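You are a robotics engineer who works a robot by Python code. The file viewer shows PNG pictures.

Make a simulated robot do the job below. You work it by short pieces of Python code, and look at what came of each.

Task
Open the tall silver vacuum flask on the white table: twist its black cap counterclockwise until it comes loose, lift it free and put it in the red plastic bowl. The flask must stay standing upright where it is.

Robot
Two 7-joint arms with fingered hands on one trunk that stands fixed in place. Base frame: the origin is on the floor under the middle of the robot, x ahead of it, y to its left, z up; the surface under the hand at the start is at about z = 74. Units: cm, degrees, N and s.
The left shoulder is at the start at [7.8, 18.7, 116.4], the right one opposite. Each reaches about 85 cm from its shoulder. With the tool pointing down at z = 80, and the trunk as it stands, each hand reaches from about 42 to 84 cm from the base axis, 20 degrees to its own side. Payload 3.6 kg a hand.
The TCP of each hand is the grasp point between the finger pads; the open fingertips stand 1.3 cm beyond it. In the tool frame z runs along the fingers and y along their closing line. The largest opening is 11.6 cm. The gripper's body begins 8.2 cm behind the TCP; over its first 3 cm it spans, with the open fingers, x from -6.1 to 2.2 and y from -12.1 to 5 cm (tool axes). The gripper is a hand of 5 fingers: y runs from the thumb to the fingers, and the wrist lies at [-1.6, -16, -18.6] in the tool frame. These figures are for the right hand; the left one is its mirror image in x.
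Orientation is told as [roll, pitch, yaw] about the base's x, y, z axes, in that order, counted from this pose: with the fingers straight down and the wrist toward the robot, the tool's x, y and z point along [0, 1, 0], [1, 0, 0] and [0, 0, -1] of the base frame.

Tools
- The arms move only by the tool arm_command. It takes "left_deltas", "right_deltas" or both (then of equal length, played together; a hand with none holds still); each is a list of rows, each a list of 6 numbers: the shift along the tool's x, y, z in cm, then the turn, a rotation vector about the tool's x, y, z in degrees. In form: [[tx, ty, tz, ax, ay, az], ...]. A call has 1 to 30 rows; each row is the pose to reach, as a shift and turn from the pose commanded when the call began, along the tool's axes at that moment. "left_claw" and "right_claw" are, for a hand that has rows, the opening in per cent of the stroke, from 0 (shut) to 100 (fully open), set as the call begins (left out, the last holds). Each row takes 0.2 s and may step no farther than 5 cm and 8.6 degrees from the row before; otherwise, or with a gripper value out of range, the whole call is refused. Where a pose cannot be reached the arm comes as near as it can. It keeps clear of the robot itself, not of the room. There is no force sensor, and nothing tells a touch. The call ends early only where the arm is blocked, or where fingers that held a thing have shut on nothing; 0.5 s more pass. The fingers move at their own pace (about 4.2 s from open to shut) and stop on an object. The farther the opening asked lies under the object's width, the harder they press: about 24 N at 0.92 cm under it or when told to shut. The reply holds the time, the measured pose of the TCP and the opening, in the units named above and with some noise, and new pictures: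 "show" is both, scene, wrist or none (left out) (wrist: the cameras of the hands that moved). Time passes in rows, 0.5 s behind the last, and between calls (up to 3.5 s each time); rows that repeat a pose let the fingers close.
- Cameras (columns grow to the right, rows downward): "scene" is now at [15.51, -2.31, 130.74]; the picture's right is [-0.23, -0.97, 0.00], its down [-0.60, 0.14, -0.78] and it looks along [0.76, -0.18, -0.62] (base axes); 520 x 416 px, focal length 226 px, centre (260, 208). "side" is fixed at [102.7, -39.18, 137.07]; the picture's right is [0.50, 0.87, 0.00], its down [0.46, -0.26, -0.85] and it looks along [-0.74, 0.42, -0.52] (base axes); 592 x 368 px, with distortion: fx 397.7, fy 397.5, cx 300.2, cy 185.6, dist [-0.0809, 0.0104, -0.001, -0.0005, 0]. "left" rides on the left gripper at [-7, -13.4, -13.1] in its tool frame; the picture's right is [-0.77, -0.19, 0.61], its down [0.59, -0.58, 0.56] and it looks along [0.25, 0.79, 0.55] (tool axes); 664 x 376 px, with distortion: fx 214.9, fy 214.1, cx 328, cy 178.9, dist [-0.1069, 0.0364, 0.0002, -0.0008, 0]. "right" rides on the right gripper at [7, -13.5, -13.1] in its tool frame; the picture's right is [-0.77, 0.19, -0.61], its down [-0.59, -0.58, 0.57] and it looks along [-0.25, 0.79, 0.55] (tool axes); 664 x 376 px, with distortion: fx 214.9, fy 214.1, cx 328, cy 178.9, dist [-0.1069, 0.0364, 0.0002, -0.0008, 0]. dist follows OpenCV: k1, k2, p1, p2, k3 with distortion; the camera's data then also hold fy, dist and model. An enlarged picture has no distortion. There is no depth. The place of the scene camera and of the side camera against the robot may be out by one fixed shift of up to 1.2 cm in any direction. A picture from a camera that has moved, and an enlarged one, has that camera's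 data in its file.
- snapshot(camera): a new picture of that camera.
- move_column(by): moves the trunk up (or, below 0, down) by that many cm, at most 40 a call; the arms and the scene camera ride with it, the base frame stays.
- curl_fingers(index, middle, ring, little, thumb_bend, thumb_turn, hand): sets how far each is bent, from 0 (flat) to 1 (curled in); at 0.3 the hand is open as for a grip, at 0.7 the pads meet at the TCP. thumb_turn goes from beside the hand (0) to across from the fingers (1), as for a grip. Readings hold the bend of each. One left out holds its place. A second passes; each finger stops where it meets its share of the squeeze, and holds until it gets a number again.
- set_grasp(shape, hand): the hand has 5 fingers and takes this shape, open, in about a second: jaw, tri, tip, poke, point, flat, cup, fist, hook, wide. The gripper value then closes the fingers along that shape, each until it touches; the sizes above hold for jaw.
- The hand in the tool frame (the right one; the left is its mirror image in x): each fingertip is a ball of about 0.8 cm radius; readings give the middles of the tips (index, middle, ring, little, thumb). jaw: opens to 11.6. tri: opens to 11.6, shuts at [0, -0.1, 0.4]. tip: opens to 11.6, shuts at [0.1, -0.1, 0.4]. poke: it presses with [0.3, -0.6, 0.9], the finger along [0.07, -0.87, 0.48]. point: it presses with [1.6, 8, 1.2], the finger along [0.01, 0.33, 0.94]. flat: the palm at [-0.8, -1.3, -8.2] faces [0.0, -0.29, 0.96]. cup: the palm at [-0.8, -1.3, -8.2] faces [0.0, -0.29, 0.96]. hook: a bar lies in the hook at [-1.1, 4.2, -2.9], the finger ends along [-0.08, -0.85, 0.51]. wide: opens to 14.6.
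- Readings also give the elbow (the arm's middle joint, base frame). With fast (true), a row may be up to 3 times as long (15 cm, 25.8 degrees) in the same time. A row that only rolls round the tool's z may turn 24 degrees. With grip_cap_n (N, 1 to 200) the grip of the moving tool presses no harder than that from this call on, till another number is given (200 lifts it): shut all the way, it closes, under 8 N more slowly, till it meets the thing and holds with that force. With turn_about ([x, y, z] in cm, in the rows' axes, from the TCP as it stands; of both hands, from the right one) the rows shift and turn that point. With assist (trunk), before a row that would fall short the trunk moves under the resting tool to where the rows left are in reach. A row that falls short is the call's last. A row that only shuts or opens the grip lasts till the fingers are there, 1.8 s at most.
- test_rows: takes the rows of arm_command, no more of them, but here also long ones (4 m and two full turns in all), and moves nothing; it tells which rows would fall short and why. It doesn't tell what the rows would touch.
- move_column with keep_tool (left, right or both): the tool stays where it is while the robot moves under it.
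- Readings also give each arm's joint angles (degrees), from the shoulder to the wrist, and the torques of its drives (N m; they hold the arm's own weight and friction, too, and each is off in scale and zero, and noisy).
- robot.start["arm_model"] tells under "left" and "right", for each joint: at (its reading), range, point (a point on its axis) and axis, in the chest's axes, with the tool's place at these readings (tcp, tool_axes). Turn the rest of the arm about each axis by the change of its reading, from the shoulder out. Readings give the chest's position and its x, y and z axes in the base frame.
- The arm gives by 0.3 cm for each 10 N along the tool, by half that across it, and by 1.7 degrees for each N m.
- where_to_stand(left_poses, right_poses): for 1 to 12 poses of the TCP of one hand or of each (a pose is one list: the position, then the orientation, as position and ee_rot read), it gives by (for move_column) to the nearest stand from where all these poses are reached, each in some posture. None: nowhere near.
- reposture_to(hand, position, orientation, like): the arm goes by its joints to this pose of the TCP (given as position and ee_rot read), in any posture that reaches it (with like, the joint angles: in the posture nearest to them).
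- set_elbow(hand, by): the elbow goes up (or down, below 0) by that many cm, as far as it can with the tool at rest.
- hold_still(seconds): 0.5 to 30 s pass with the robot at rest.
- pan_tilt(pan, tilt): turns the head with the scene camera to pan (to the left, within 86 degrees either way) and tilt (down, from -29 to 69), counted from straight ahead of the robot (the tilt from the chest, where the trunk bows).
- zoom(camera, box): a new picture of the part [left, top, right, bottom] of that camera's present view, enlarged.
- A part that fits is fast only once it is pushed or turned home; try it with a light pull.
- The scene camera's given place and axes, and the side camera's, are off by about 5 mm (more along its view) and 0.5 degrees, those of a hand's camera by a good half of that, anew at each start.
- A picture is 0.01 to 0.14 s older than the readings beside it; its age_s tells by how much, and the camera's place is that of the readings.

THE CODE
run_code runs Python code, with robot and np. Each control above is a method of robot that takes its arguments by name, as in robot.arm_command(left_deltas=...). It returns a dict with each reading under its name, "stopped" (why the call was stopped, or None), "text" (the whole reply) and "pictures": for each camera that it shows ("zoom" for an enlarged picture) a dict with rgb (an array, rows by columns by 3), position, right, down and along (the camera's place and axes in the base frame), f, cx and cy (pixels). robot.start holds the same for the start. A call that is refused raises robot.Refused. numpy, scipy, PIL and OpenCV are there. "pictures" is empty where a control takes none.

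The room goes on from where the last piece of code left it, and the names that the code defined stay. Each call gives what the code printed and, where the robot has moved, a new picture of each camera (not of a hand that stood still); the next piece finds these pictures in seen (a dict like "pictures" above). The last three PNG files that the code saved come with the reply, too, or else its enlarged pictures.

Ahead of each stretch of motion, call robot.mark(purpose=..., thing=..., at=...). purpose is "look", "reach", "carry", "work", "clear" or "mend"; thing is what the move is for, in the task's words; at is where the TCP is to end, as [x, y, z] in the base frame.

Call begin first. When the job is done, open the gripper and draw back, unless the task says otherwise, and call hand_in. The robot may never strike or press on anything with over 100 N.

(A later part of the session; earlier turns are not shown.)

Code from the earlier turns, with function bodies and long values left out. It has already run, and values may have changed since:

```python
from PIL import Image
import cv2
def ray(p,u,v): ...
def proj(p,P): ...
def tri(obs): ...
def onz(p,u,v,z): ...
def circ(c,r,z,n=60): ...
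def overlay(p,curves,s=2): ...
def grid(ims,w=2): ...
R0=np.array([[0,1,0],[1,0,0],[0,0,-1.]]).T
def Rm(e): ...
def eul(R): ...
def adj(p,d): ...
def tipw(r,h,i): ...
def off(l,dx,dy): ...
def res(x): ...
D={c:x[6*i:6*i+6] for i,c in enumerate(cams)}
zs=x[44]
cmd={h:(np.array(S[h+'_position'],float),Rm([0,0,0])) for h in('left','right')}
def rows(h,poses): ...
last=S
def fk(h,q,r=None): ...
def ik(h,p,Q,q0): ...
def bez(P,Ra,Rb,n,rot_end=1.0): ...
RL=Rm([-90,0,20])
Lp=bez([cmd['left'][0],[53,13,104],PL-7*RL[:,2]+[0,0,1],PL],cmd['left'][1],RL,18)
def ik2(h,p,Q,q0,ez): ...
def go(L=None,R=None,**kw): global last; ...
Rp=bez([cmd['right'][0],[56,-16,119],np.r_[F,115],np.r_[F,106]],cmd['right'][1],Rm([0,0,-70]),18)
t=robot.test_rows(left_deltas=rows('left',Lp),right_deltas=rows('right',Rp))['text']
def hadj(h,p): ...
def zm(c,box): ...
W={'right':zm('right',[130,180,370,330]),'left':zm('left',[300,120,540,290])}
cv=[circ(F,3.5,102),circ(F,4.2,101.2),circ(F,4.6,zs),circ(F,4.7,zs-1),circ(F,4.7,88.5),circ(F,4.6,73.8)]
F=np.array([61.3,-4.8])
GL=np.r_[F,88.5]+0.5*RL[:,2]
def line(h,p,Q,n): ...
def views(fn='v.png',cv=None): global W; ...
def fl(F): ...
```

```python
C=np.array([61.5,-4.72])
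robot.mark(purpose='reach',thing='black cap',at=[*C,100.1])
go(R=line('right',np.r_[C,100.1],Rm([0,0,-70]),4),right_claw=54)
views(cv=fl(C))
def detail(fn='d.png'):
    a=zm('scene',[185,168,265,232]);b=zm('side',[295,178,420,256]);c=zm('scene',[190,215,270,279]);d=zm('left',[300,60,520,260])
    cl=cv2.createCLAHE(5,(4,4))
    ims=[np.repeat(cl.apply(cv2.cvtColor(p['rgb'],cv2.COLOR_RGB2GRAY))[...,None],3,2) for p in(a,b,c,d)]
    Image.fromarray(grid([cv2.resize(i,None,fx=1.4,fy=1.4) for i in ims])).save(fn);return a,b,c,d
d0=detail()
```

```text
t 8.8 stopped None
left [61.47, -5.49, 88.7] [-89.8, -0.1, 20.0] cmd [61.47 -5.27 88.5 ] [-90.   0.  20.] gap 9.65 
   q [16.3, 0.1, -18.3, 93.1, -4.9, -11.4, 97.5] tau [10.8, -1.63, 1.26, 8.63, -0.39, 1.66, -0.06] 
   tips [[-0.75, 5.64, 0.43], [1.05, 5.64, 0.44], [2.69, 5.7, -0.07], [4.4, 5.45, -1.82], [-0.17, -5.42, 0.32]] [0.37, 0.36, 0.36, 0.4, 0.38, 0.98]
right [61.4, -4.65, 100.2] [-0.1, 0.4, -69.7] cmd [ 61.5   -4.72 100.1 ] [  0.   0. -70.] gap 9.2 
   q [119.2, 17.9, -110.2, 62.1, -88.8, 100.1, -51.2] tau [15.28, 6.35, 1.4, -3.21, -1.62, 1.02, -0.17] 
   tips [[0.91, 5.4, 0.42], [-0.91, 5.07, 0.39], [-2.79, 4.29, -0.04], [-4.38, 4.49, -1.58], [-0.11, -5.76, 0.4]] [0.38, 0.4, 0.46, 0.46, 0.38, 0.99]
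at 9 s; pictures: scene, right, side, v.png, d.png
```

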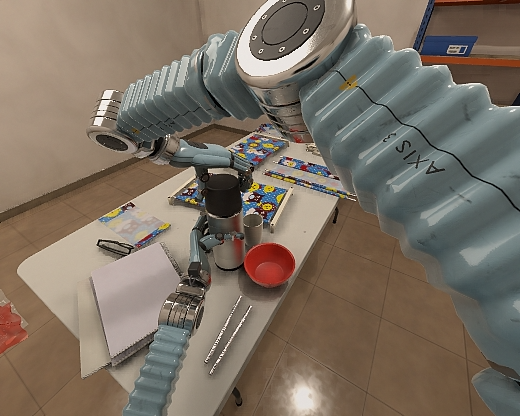

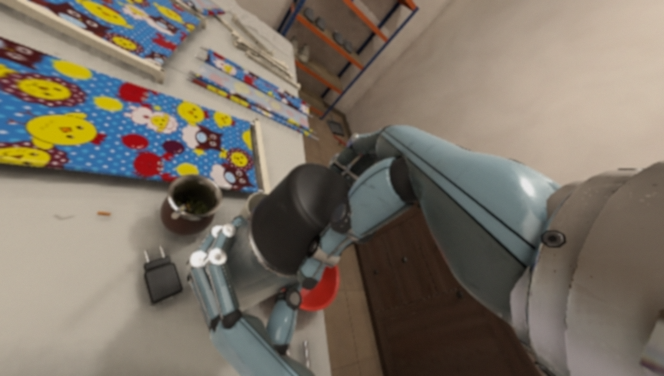

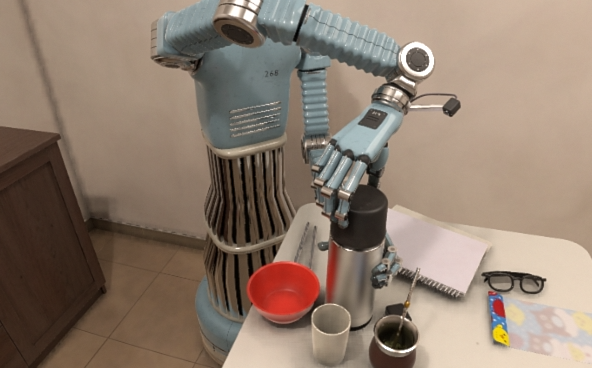

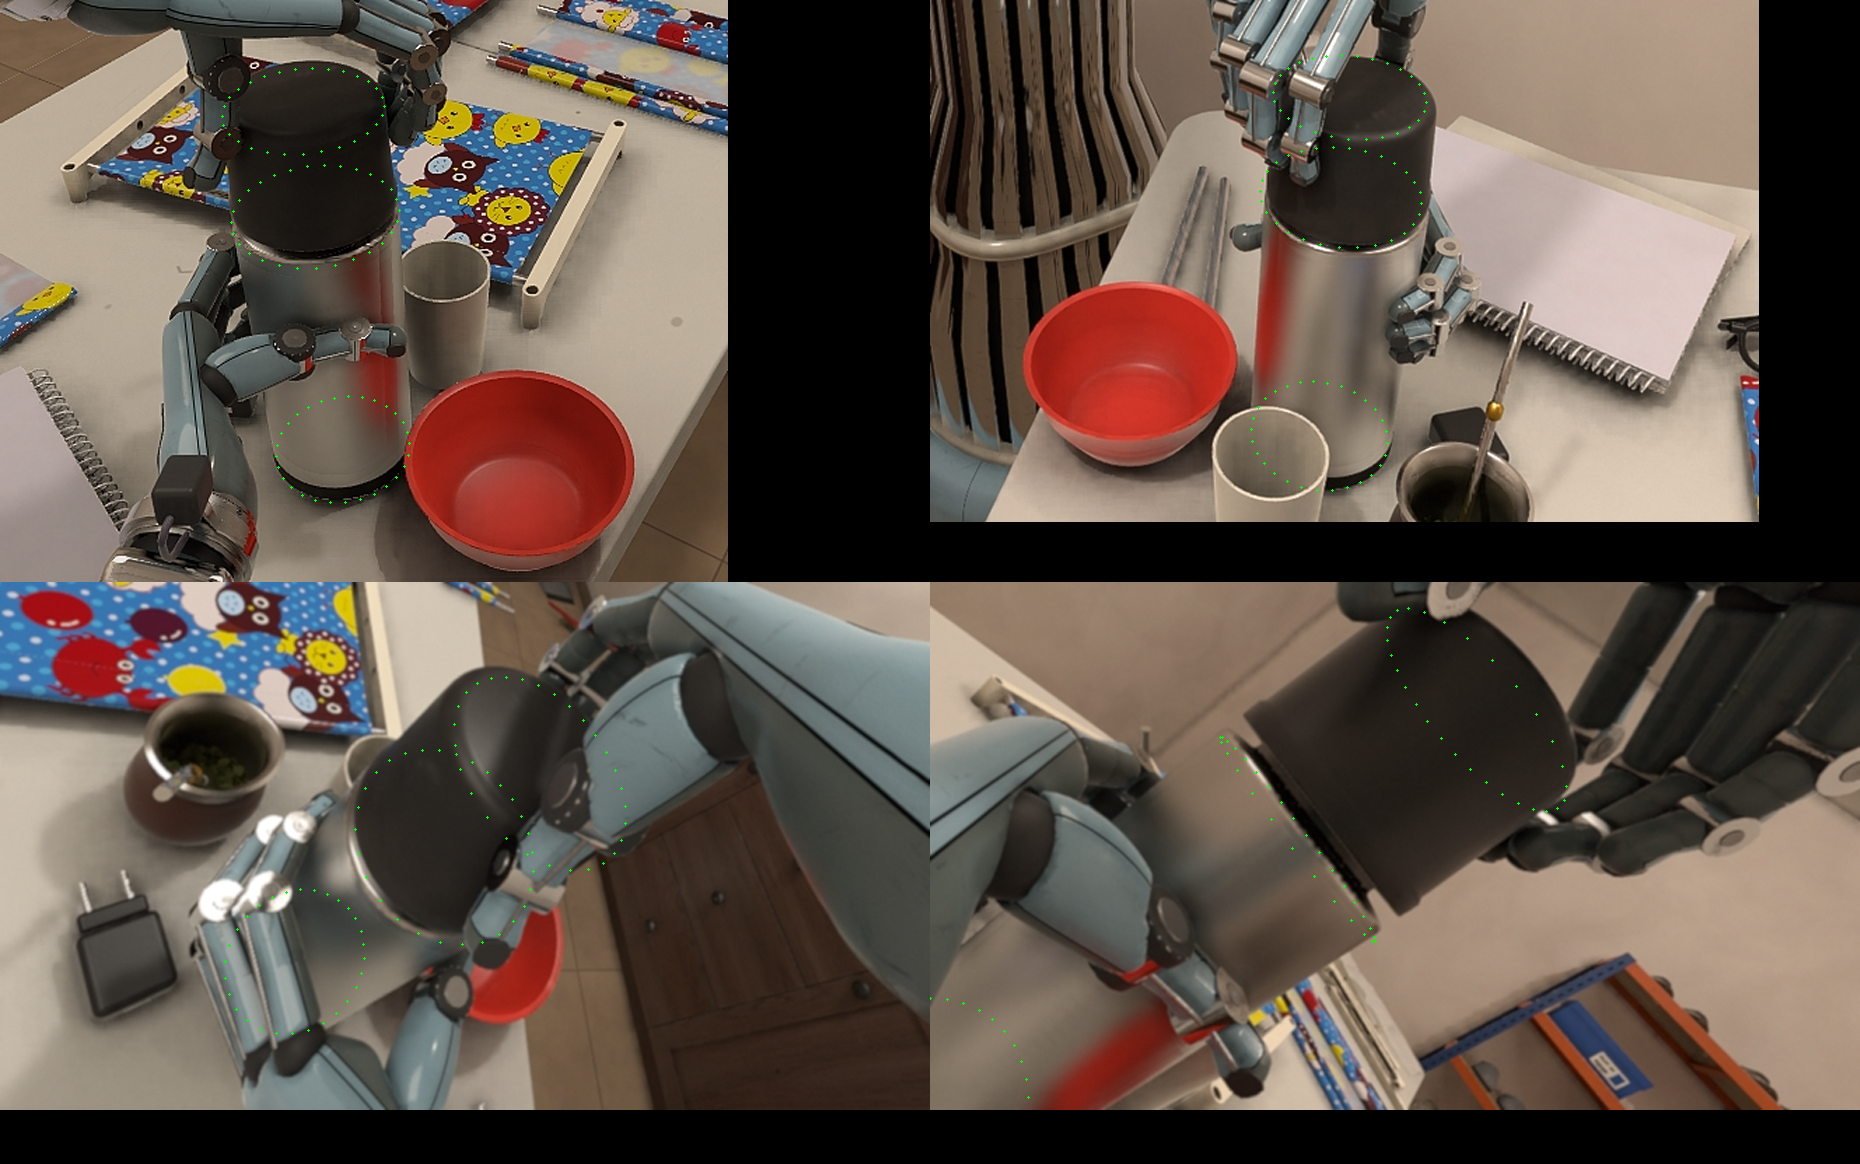

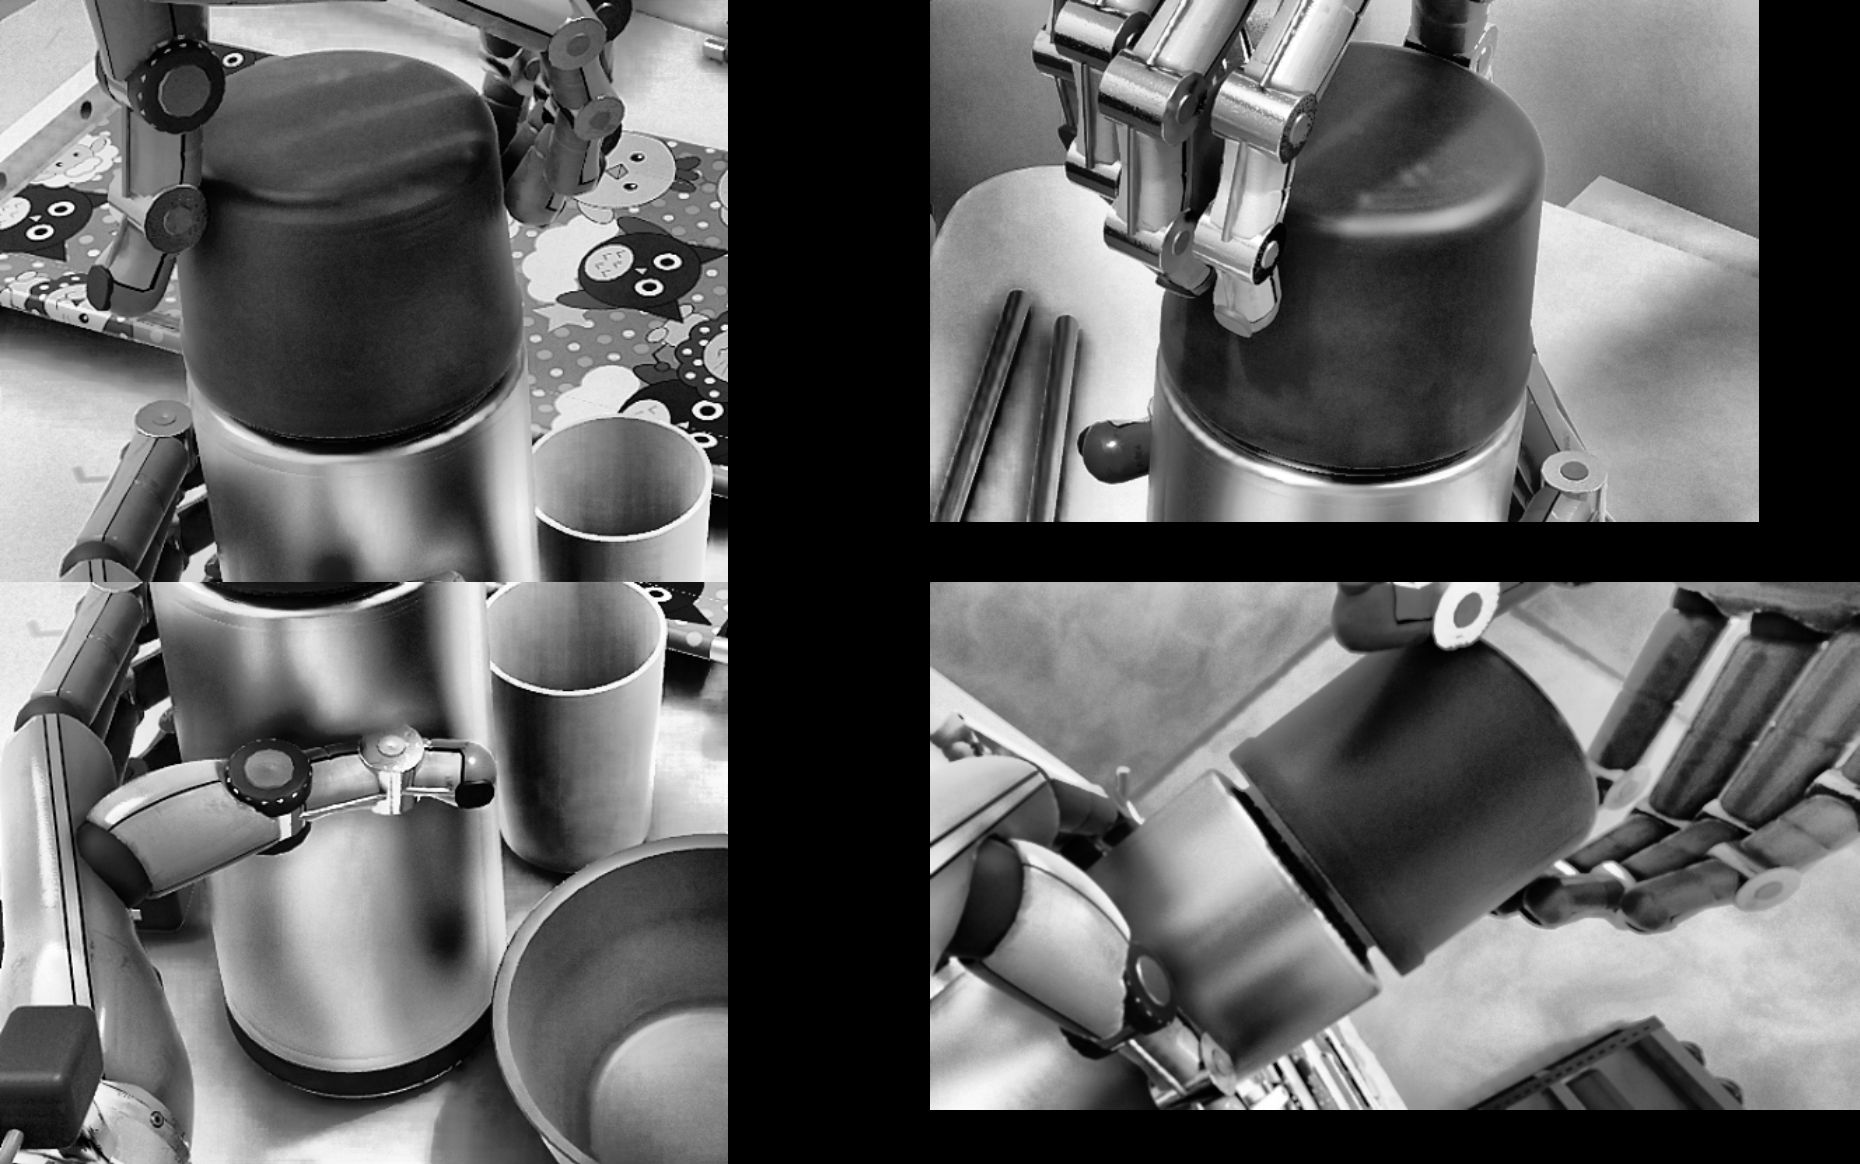

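```python
def turn(y1,z1,n,c=None):
    c=C if c is None else c
    return bez([cmd['right'][0],np.r_[c,z1]],cmd['right'][1],Rm([0,0,y1]),n)
P=turn(35,100.25,18)
t=robot.test_rows(right_deltas=rows('right',P))['text'];print(t)
if t.startswith('every'):
    robot.mark(purpose='work',thing='black cap',at=[*C,100.25])
    go(R=P);print(last['right_elbow'])
    views(cv=fl(C));d1=detail()
```

```text
every row is in reach
right fingertips at the last pose, as now bent (base frame): [[65.3, -0.9, 99.9], [66.1, -2.6, 99.9], [66.4, -4.4, 100.3], [67.6, -5.7, 101.9], [56.7, -8.1, 99.9]]
t 13.1 stopped None
left [61.13, -5.16, 88.82] [-90.0, -0.5, 20.8] cmd [61.47 -5.27 88.5 ] [-90.   0.  20.] gap 9.51 
   q [15.5, -0.3, -17.8, 93.6, -5.6, -11.0, 97.1] tau [13.86, -2.46, -0.06, 5.88, -0.14, 0.6, -0.06] 
   tips [[-0.9, 5.63, 0.43], [0.98, 5.6, 0.43], [2.69, 5.7, -0.07], [4.4, 5.45, -1.82], [0.18, -5.37, 0.51]] [0.37, 0.37, 0.36, 0.4, 0.37, 0.99]
right [61.55, -4.87, 100.28] [-0.1, 0.4, 34.9] cmd [ 61.5   -4.72 100.25] [ 0.  0. 35.] gap 9.28 
   q [125.1, 59.2, -124.7, 103.2, -103.3, 15.5, -128.7] tau [15.11, -1.33, 8.32, 0.61, 0.29, -2.62, -0.18] 
   tips [[0.85, 5.46, 0.42], [-1.1, 5.21, 0.33], [-2.77, 4.19, 0.03], [-4.38, 4.49, -1.58], [0.03, -5.62, 0.48]] [0.37, 0.39, 0.47, 0.46, 0.38, 0.99]
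[30.84, -32.8, 132.74]
at 13 s; pictures: scene, right, left, side, v.png, d.png
```

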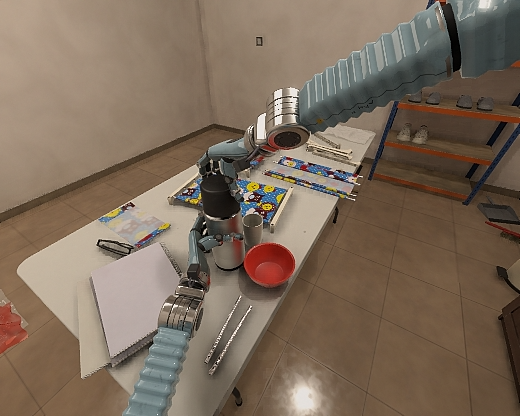

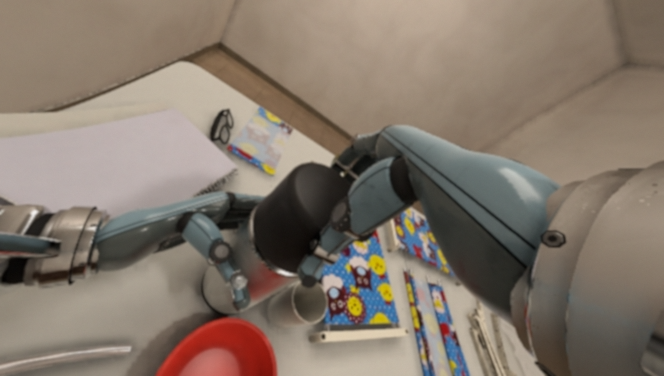

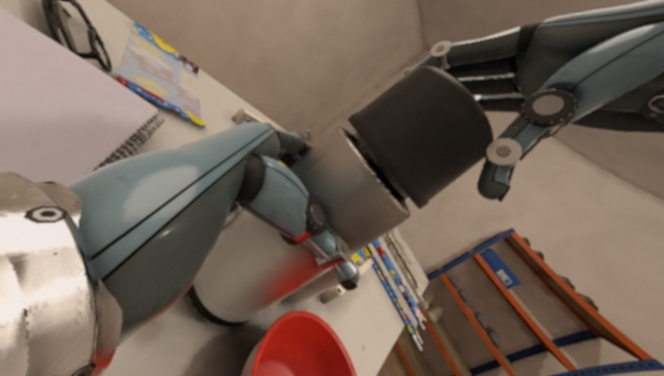

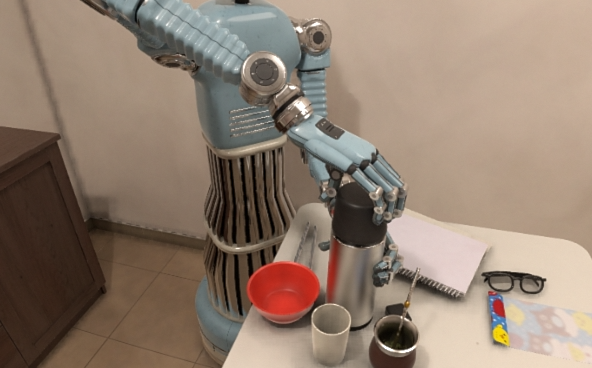

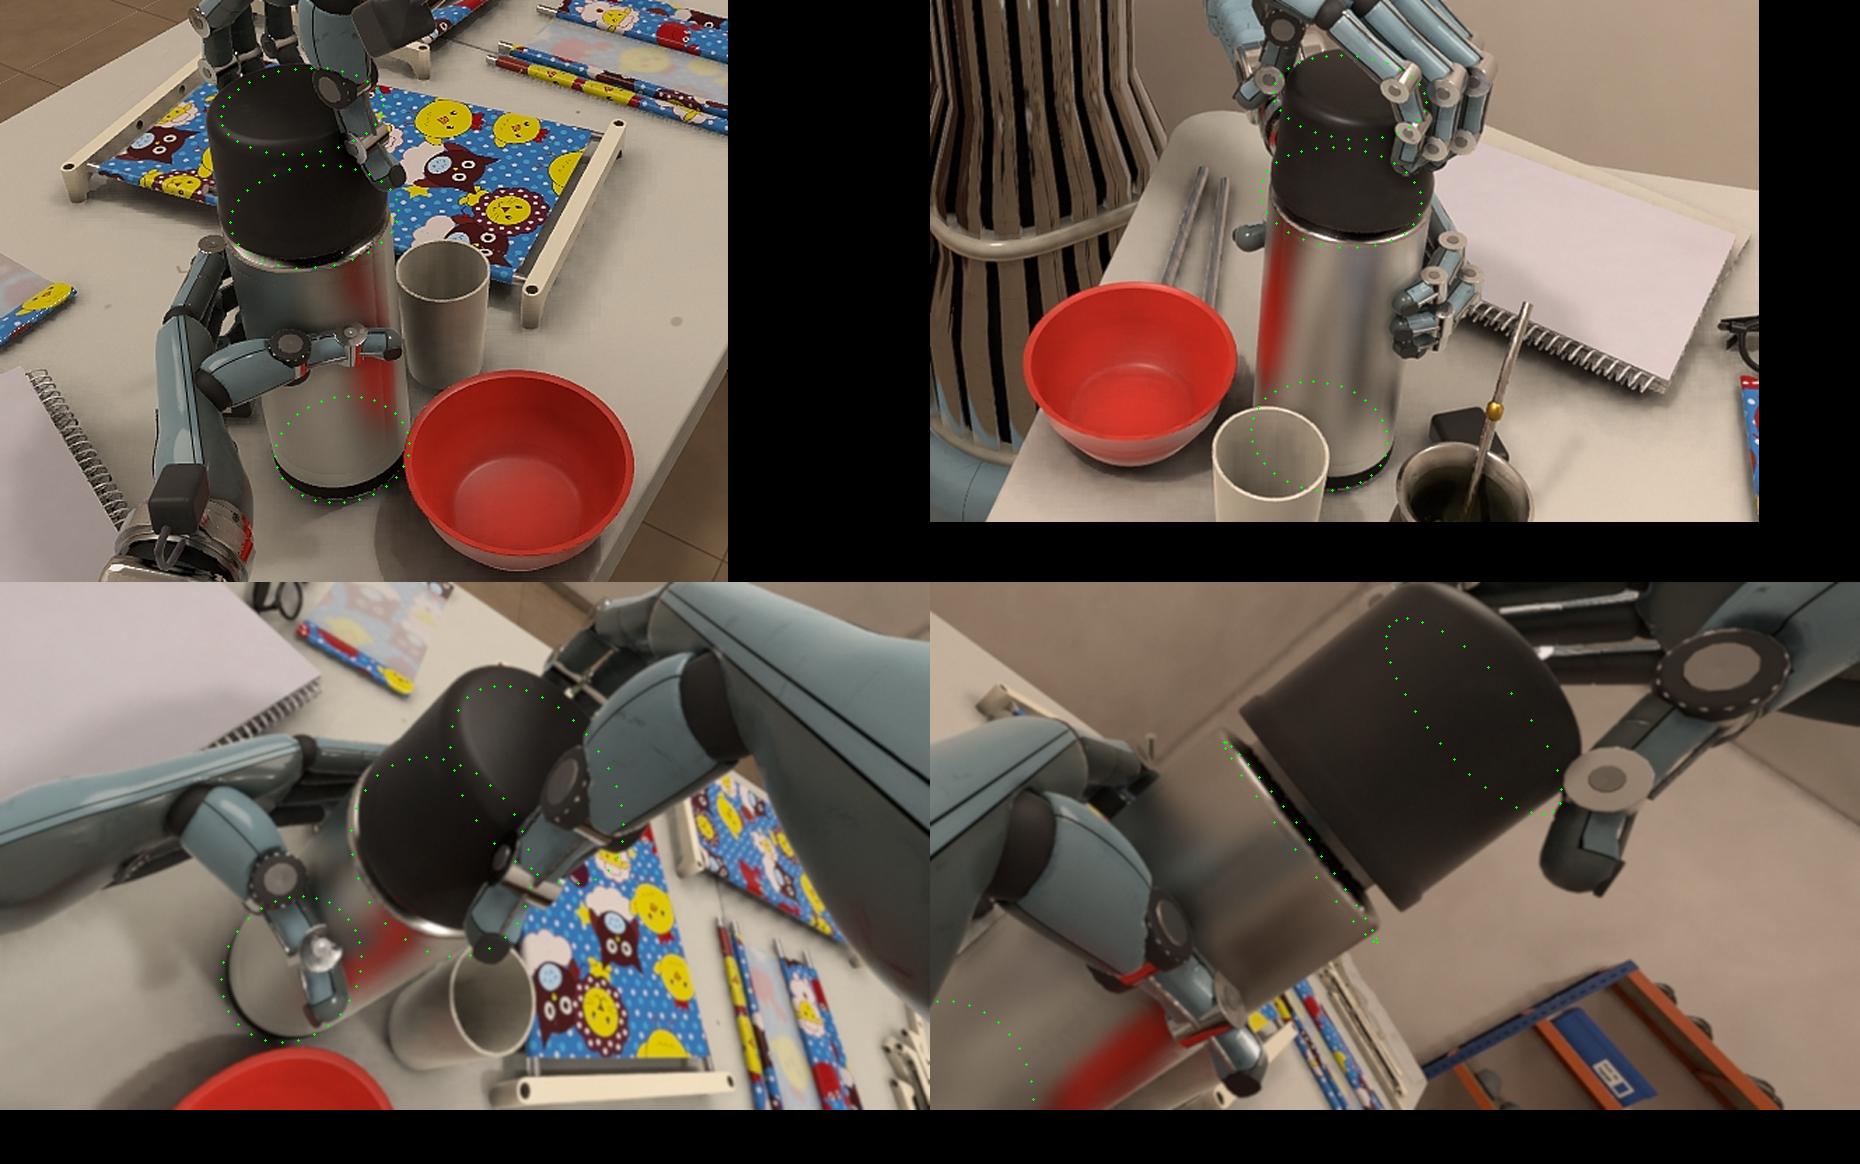

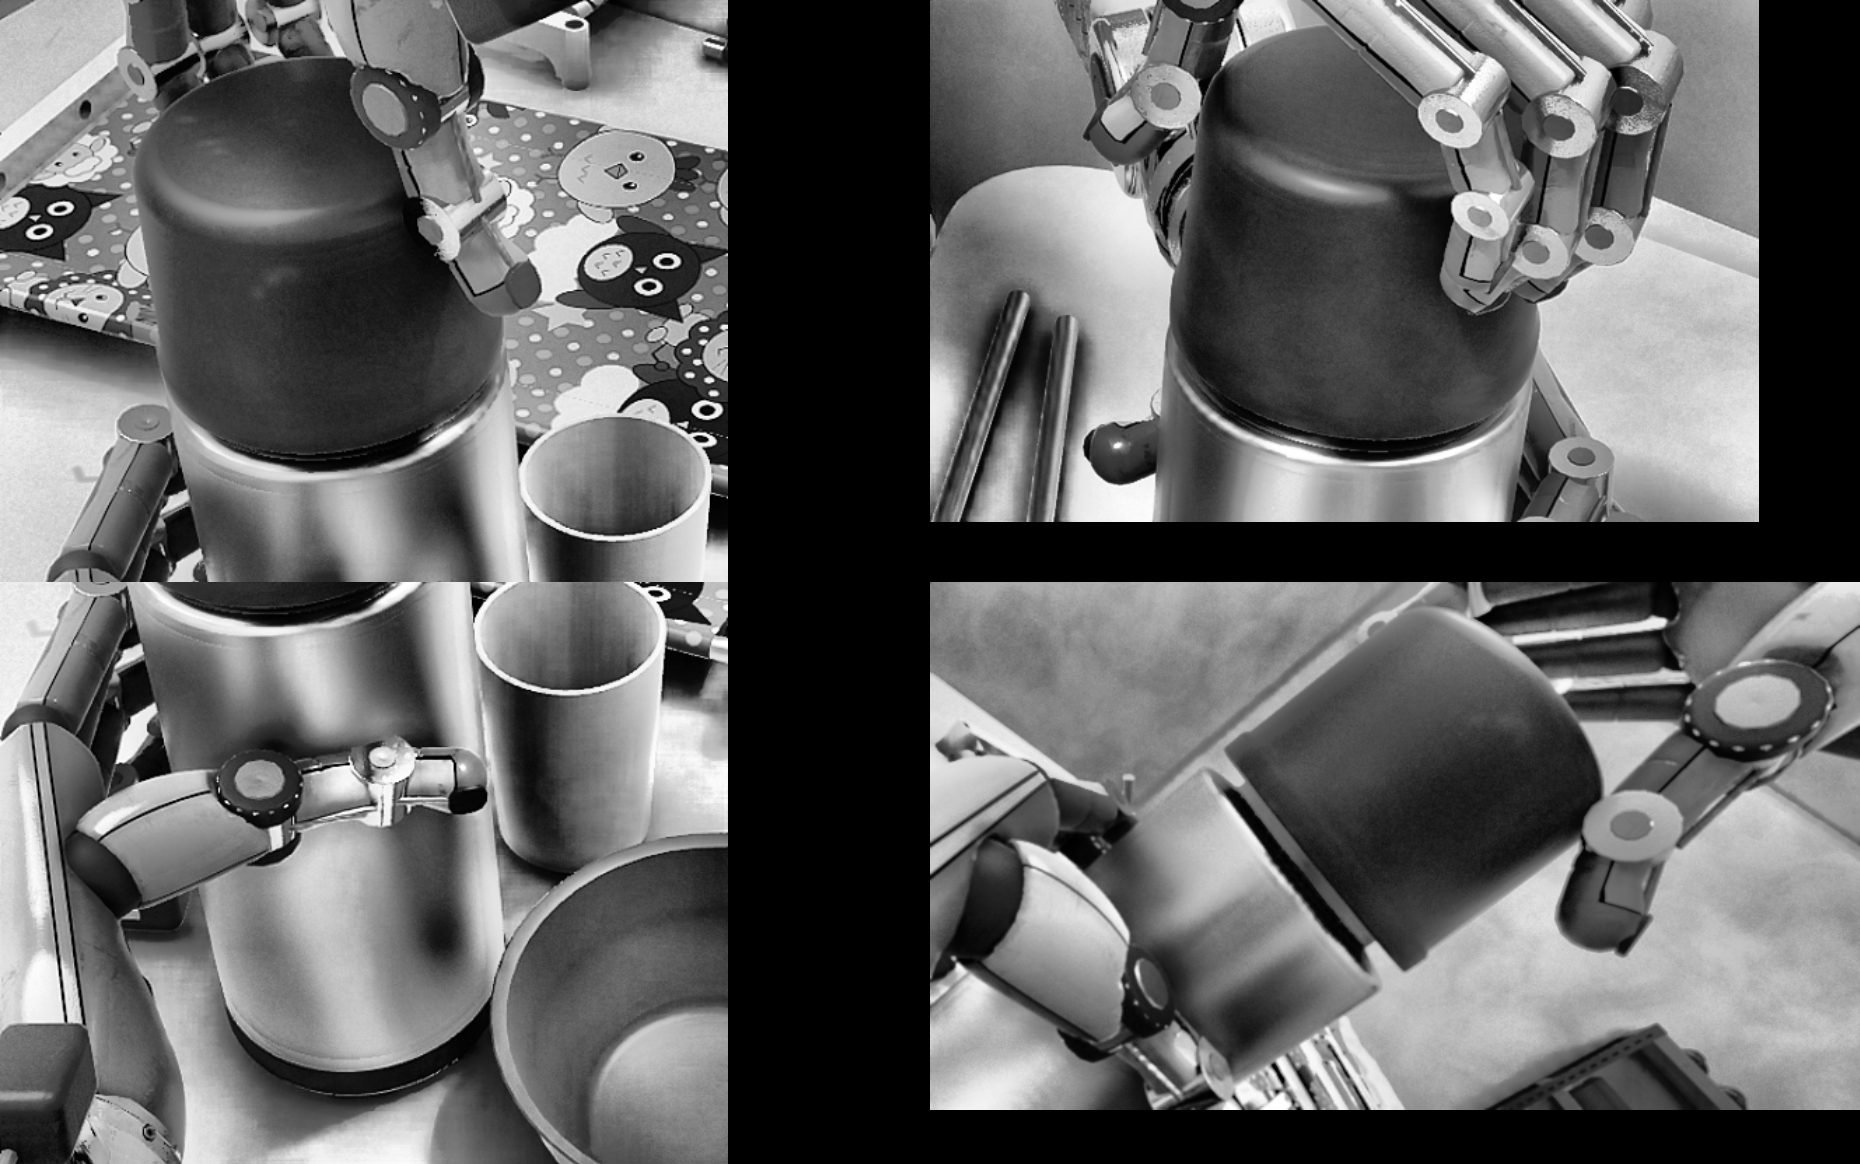

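```python
Ct=np.array([61.65,-4.8])
def turn(y1,z1,n,o=(0,0),blend=4):
    p0,Q0=cmd['right'];o=np.r_[o,0];c0=p0+Q0@o;out=[]
    y0=eul(Q0)[2]
    for i in range(1,n+1):
        u=i/n;s=0.6*u+0.4*(3*u*u-2*u**3);b=min(1,i/blend);Q=Rm([0,0,y0+(y1-y0)*s])
        c=np.r_[c0[:2]*(1-b)+Ct*b,p0[2]+(z1-p0[2])*s];out.append((c-Q@o,Q))
    return out
for y1,n in((50,4),(70,8),(90,12),(100,14)):
    print(y1,robot.test_rows(right_deltas=rows('right',turn(y1,100.3,n,(0.75,0.25))))['text'].split('\n')[0])
```

```text
50 every row is in reach
70 every row is in reach
90 every row is in reach
100 every row is in reach
at 13 s; pictures: scene, side
```

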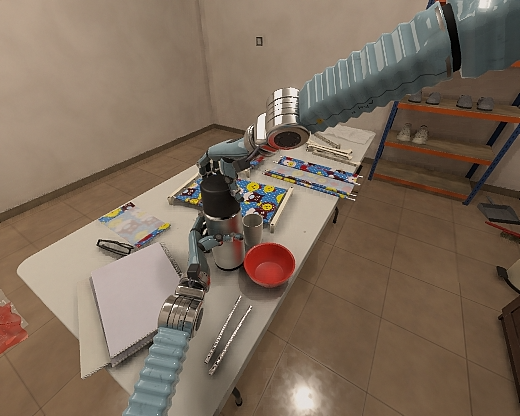

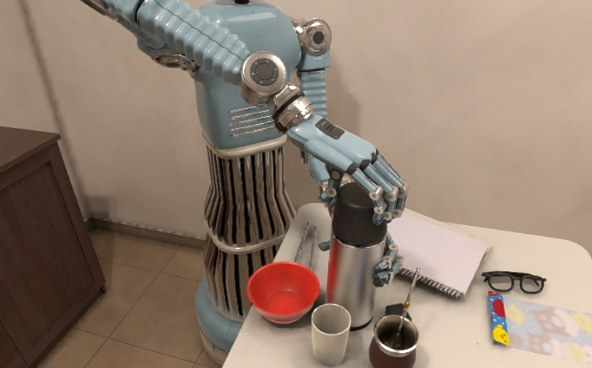

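```python
P=turn(95,100.3,14,(0.75,0.25))
robot.mark(purpose='work',thing='black cap',at=P[-1][0].tolist())
go(R=P);print(last['right_elbow'],last['chest position'])
views(cv=fl(C));d2=detail()
```

```text
t 16.7 stopped None
left [61.24, -5.5, 88.7] [-89.7, -0.9, 20.4] cmd [61.47 -5.27 88.5 ] [-90.   0.  20.] gap 9.51 
   q [15.7, -0.3, -18.1, 93.1, -5.6, -10.5, 96.9] tau [13.31, -1.83, 3.18, 6.7, -0.13, 1.05, 0.32] 
   tips [[-0.78, 5.67, 0.42], [1.0, 5.71, 0.5], [2.65, 5.88, -0.18], [4.4, 5.45, -1.82], [0.04, -5.54, 0.4]] [0.37, 0.36, 0.36, 0.4, 0.38, 0.99]
right [62.45, -5.18, 100.26] [-0.2, 0.3, 94.7] cmd [ 62.42  -4.98 100.3 ] [ 0.  0. 95.] gap 9.28 
   q [114.3, 36.4, -140.7, 45.3, -157.5, -74.4, -102.6] tau [17.32, 1.95, 3.35, -1.75, 0.95, -2.86, 0.0] 
   tips [[0.85, 5.46, 0.42], [-1.02, 5.19, 0.36], [-2.77, 4.19, 0.03], [-4.34, 4.5, -1.55], [-0.13, -5.57, 0.38]] [0.37, 0.39, 0.47, 0.46, 0.38, 0.99]
[37.45, -23.54, 126.25] [3.74, 0.04, 115.11]
at 17 s; pictures: scene, right, left, side, v.png, d.png
```

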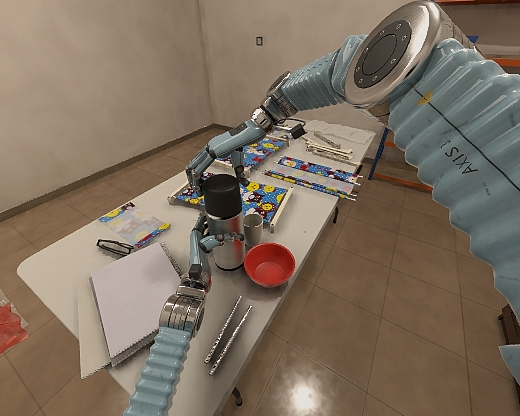

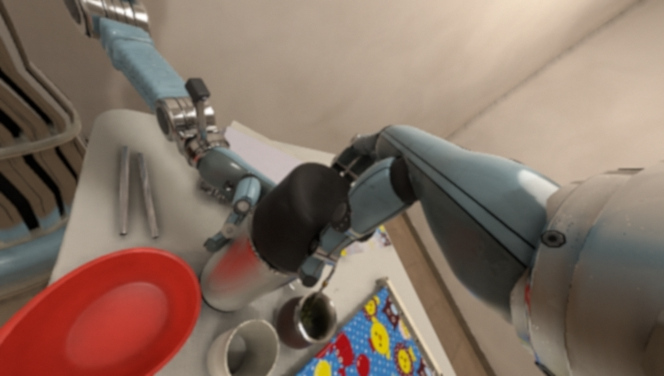

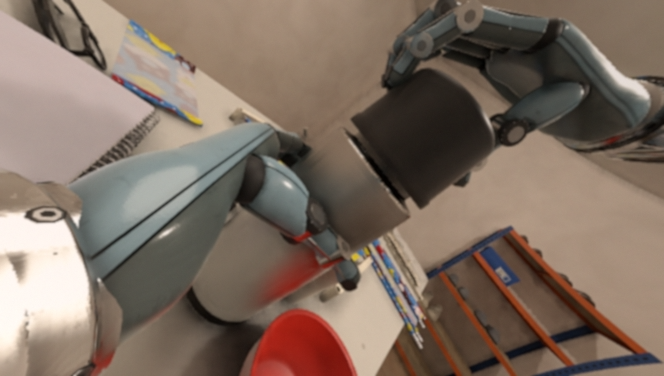

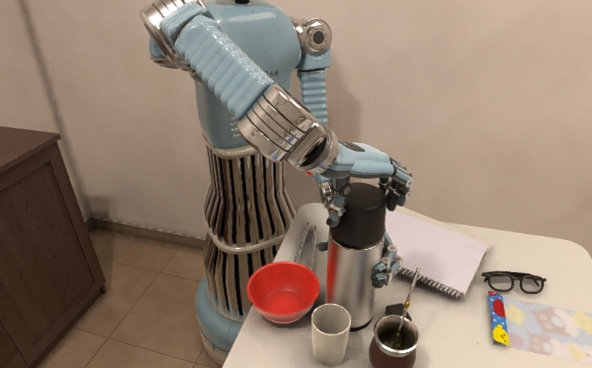

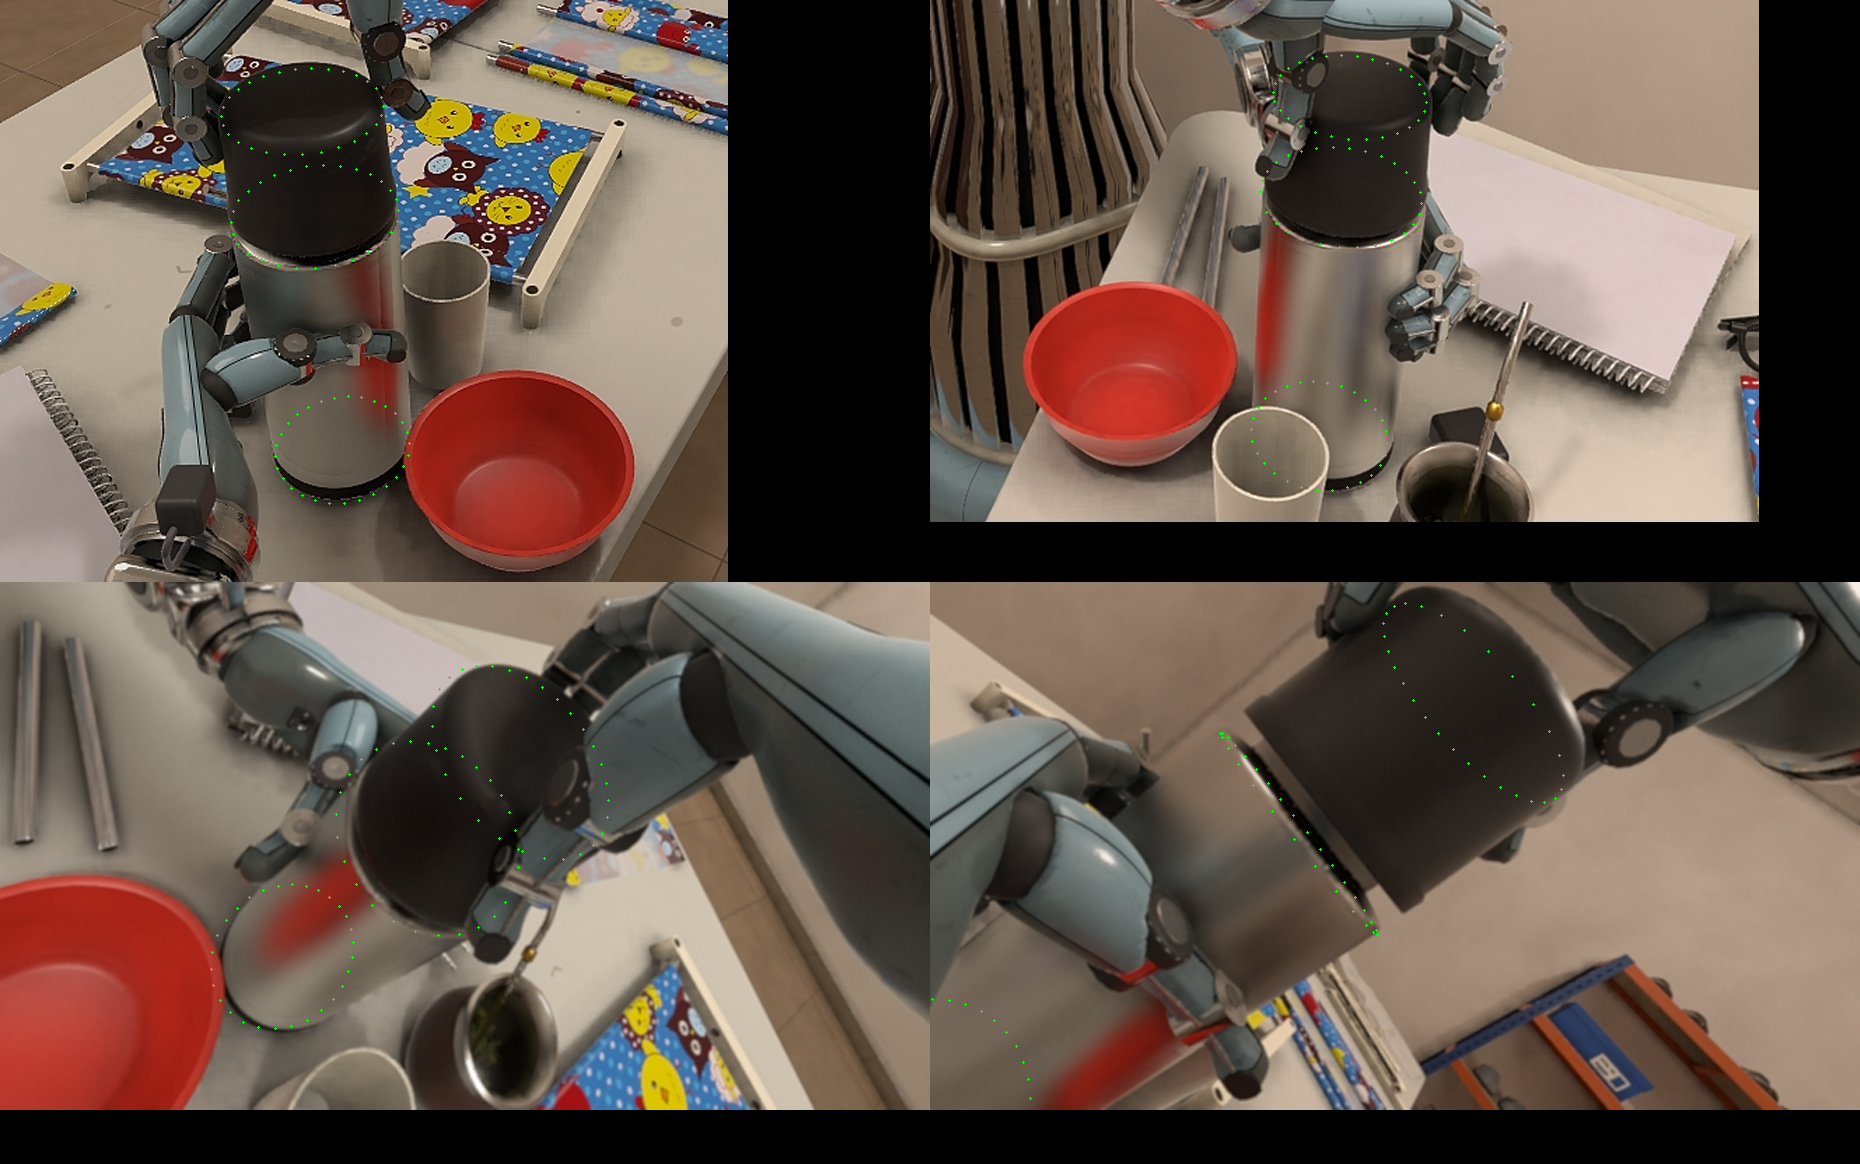

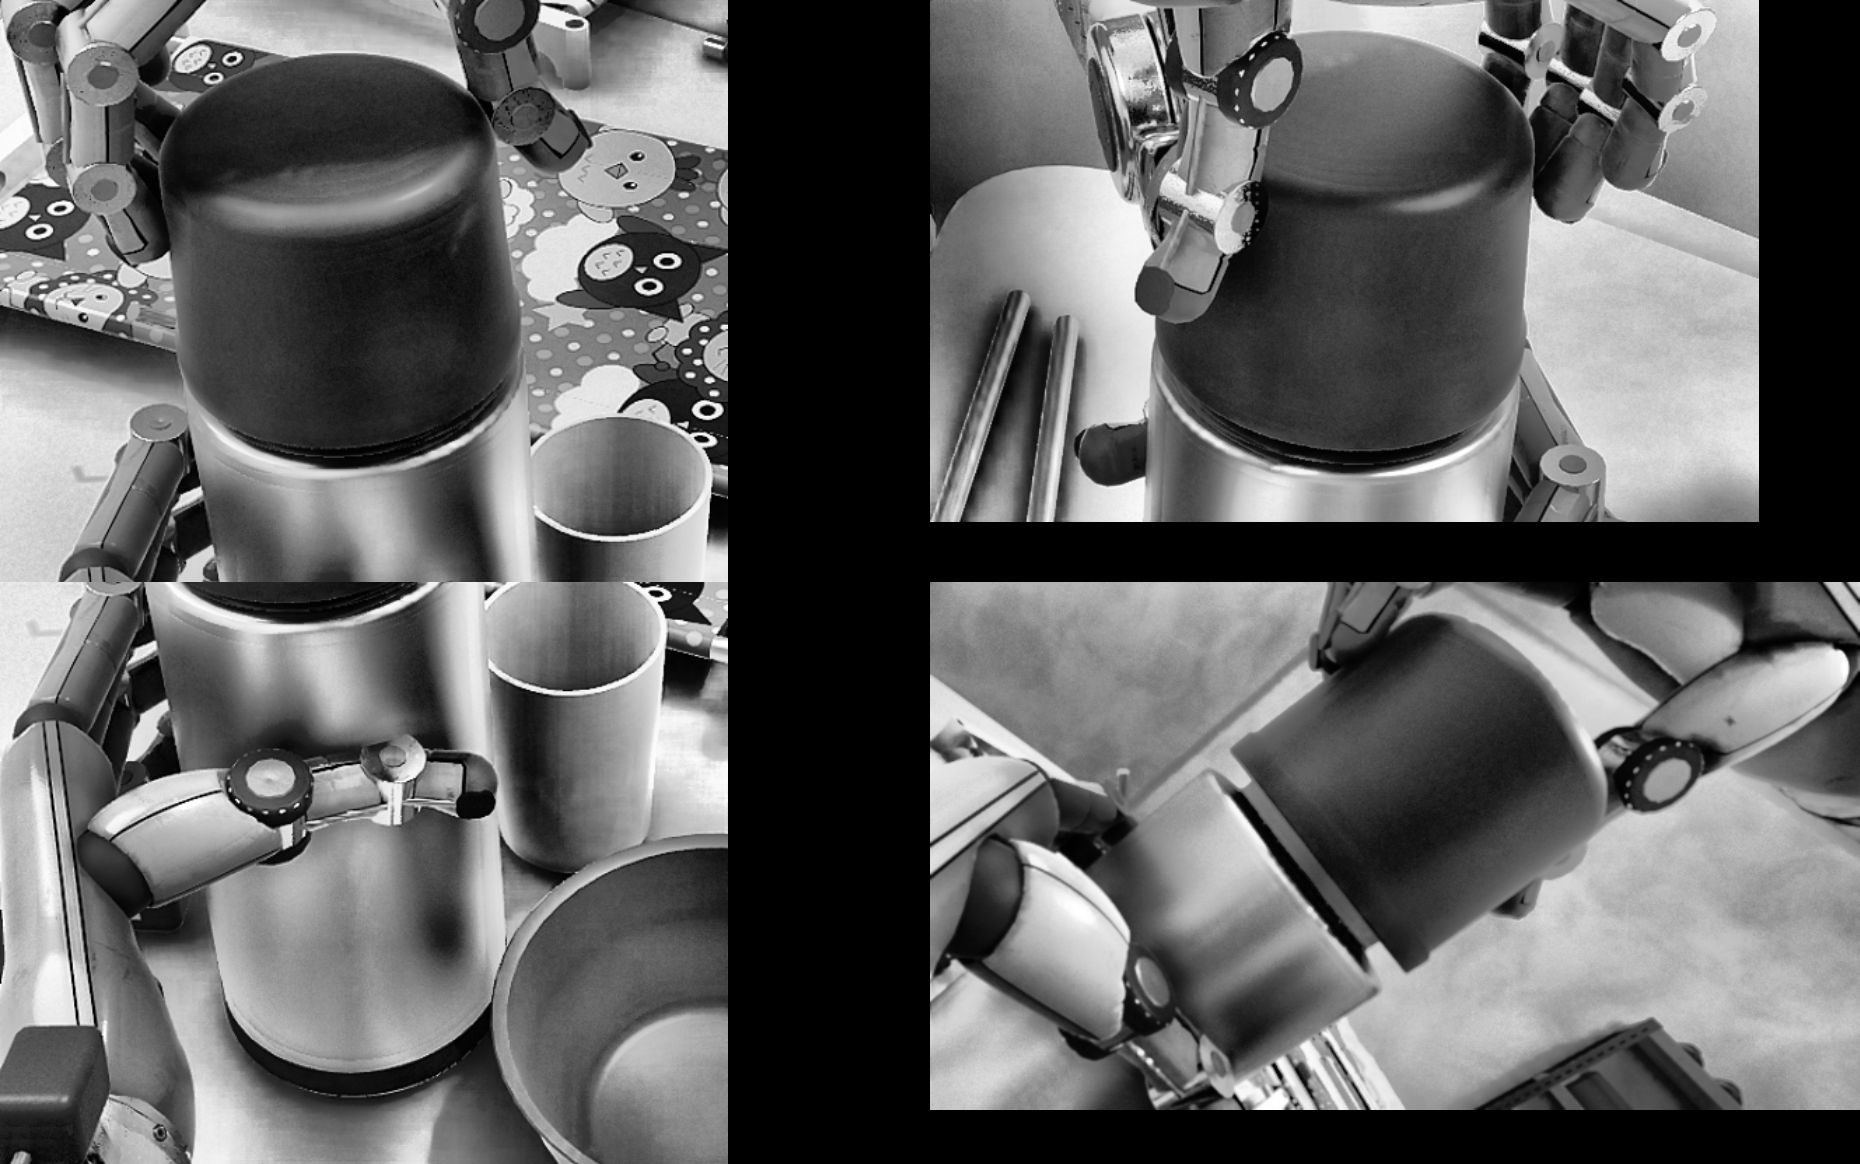

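```python
Ct=np.array([61.6,-4.8]);o2=(-0.45,0.2)
P=[cmd['right']]*2+turn(-70,100.4,24,o2,blend=3)
t=robot.test_rows(right_deltas=rows('right',P))['text'];print(t)
if t.startswith('every'):
    robot.mark(purpose='reach',thing='black cap',at=P[-1][0].tolist())
    go(R=P,right_claw=100);print(last['right_elbow'],last['chest position'])
    views(cv=fl(C));d3=detail()
```

```text
every row is in reach
right fingertips at the last pose, as now bent (base frame): [[64.4, -9.3, 100.0], [62.6, -9.7, 100.0], [60.6, -9.3, 100.4], [59.3, -10.1, 102.0], [59.8, 0.8, 100.0]]
t 23.4 stopped None
left [61.36, -5.37, 88.68] [-89.6, -0.2, 20.2] cmd [61.47 -5.27 88.5 ] [-90.   0.  20.] gap 9.6 
   q [16.2, 0.2, -18.2, 93.5, -5.0, -11.6, 97.4] tau [12.22, -1.58, 0.9, 7.24, -0.22, 1.58, 0.02] 
   tips [[-0.94, 5.67, 0.47], [1.0, 5.71, 0.5], [2.75, 5.73, -0.17], [4.42, 5.63, -1.87], [0.03, -5.29, 0.55]] [0.36, 0.36, 0.36, 0.39, 0.37, 0.99]
right [61.92, -4.38, 100.18] [-0.1, 0.4, -70.4] cmd [ 61.95  -4.46 100.4 ] [  0.   0. -70.] gap 11.62 
   q [123.4, 14.5, -119.6, 58.9, -79.7, 94.9, -53.1] tau [16.64, 5.61, 1.51, -3.8, -1.26, 0.96, -0.14] 
   tips [[0.81, 6.66, 0.52], [-1.02, 6.57, 0.43], [-2.78, 6.65, 0.05], [-4.45, 6.35, -1.83], [-0.02, -6.65, 0.44]] [0.3, 0.3, 0.3, 0.32, 0.3, 0.98]
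[36.13, -9.92, 127.65] [3.64, 0.03, 114.97]
at 23 s; pictures: scene, right, side, v.png, d.png
```

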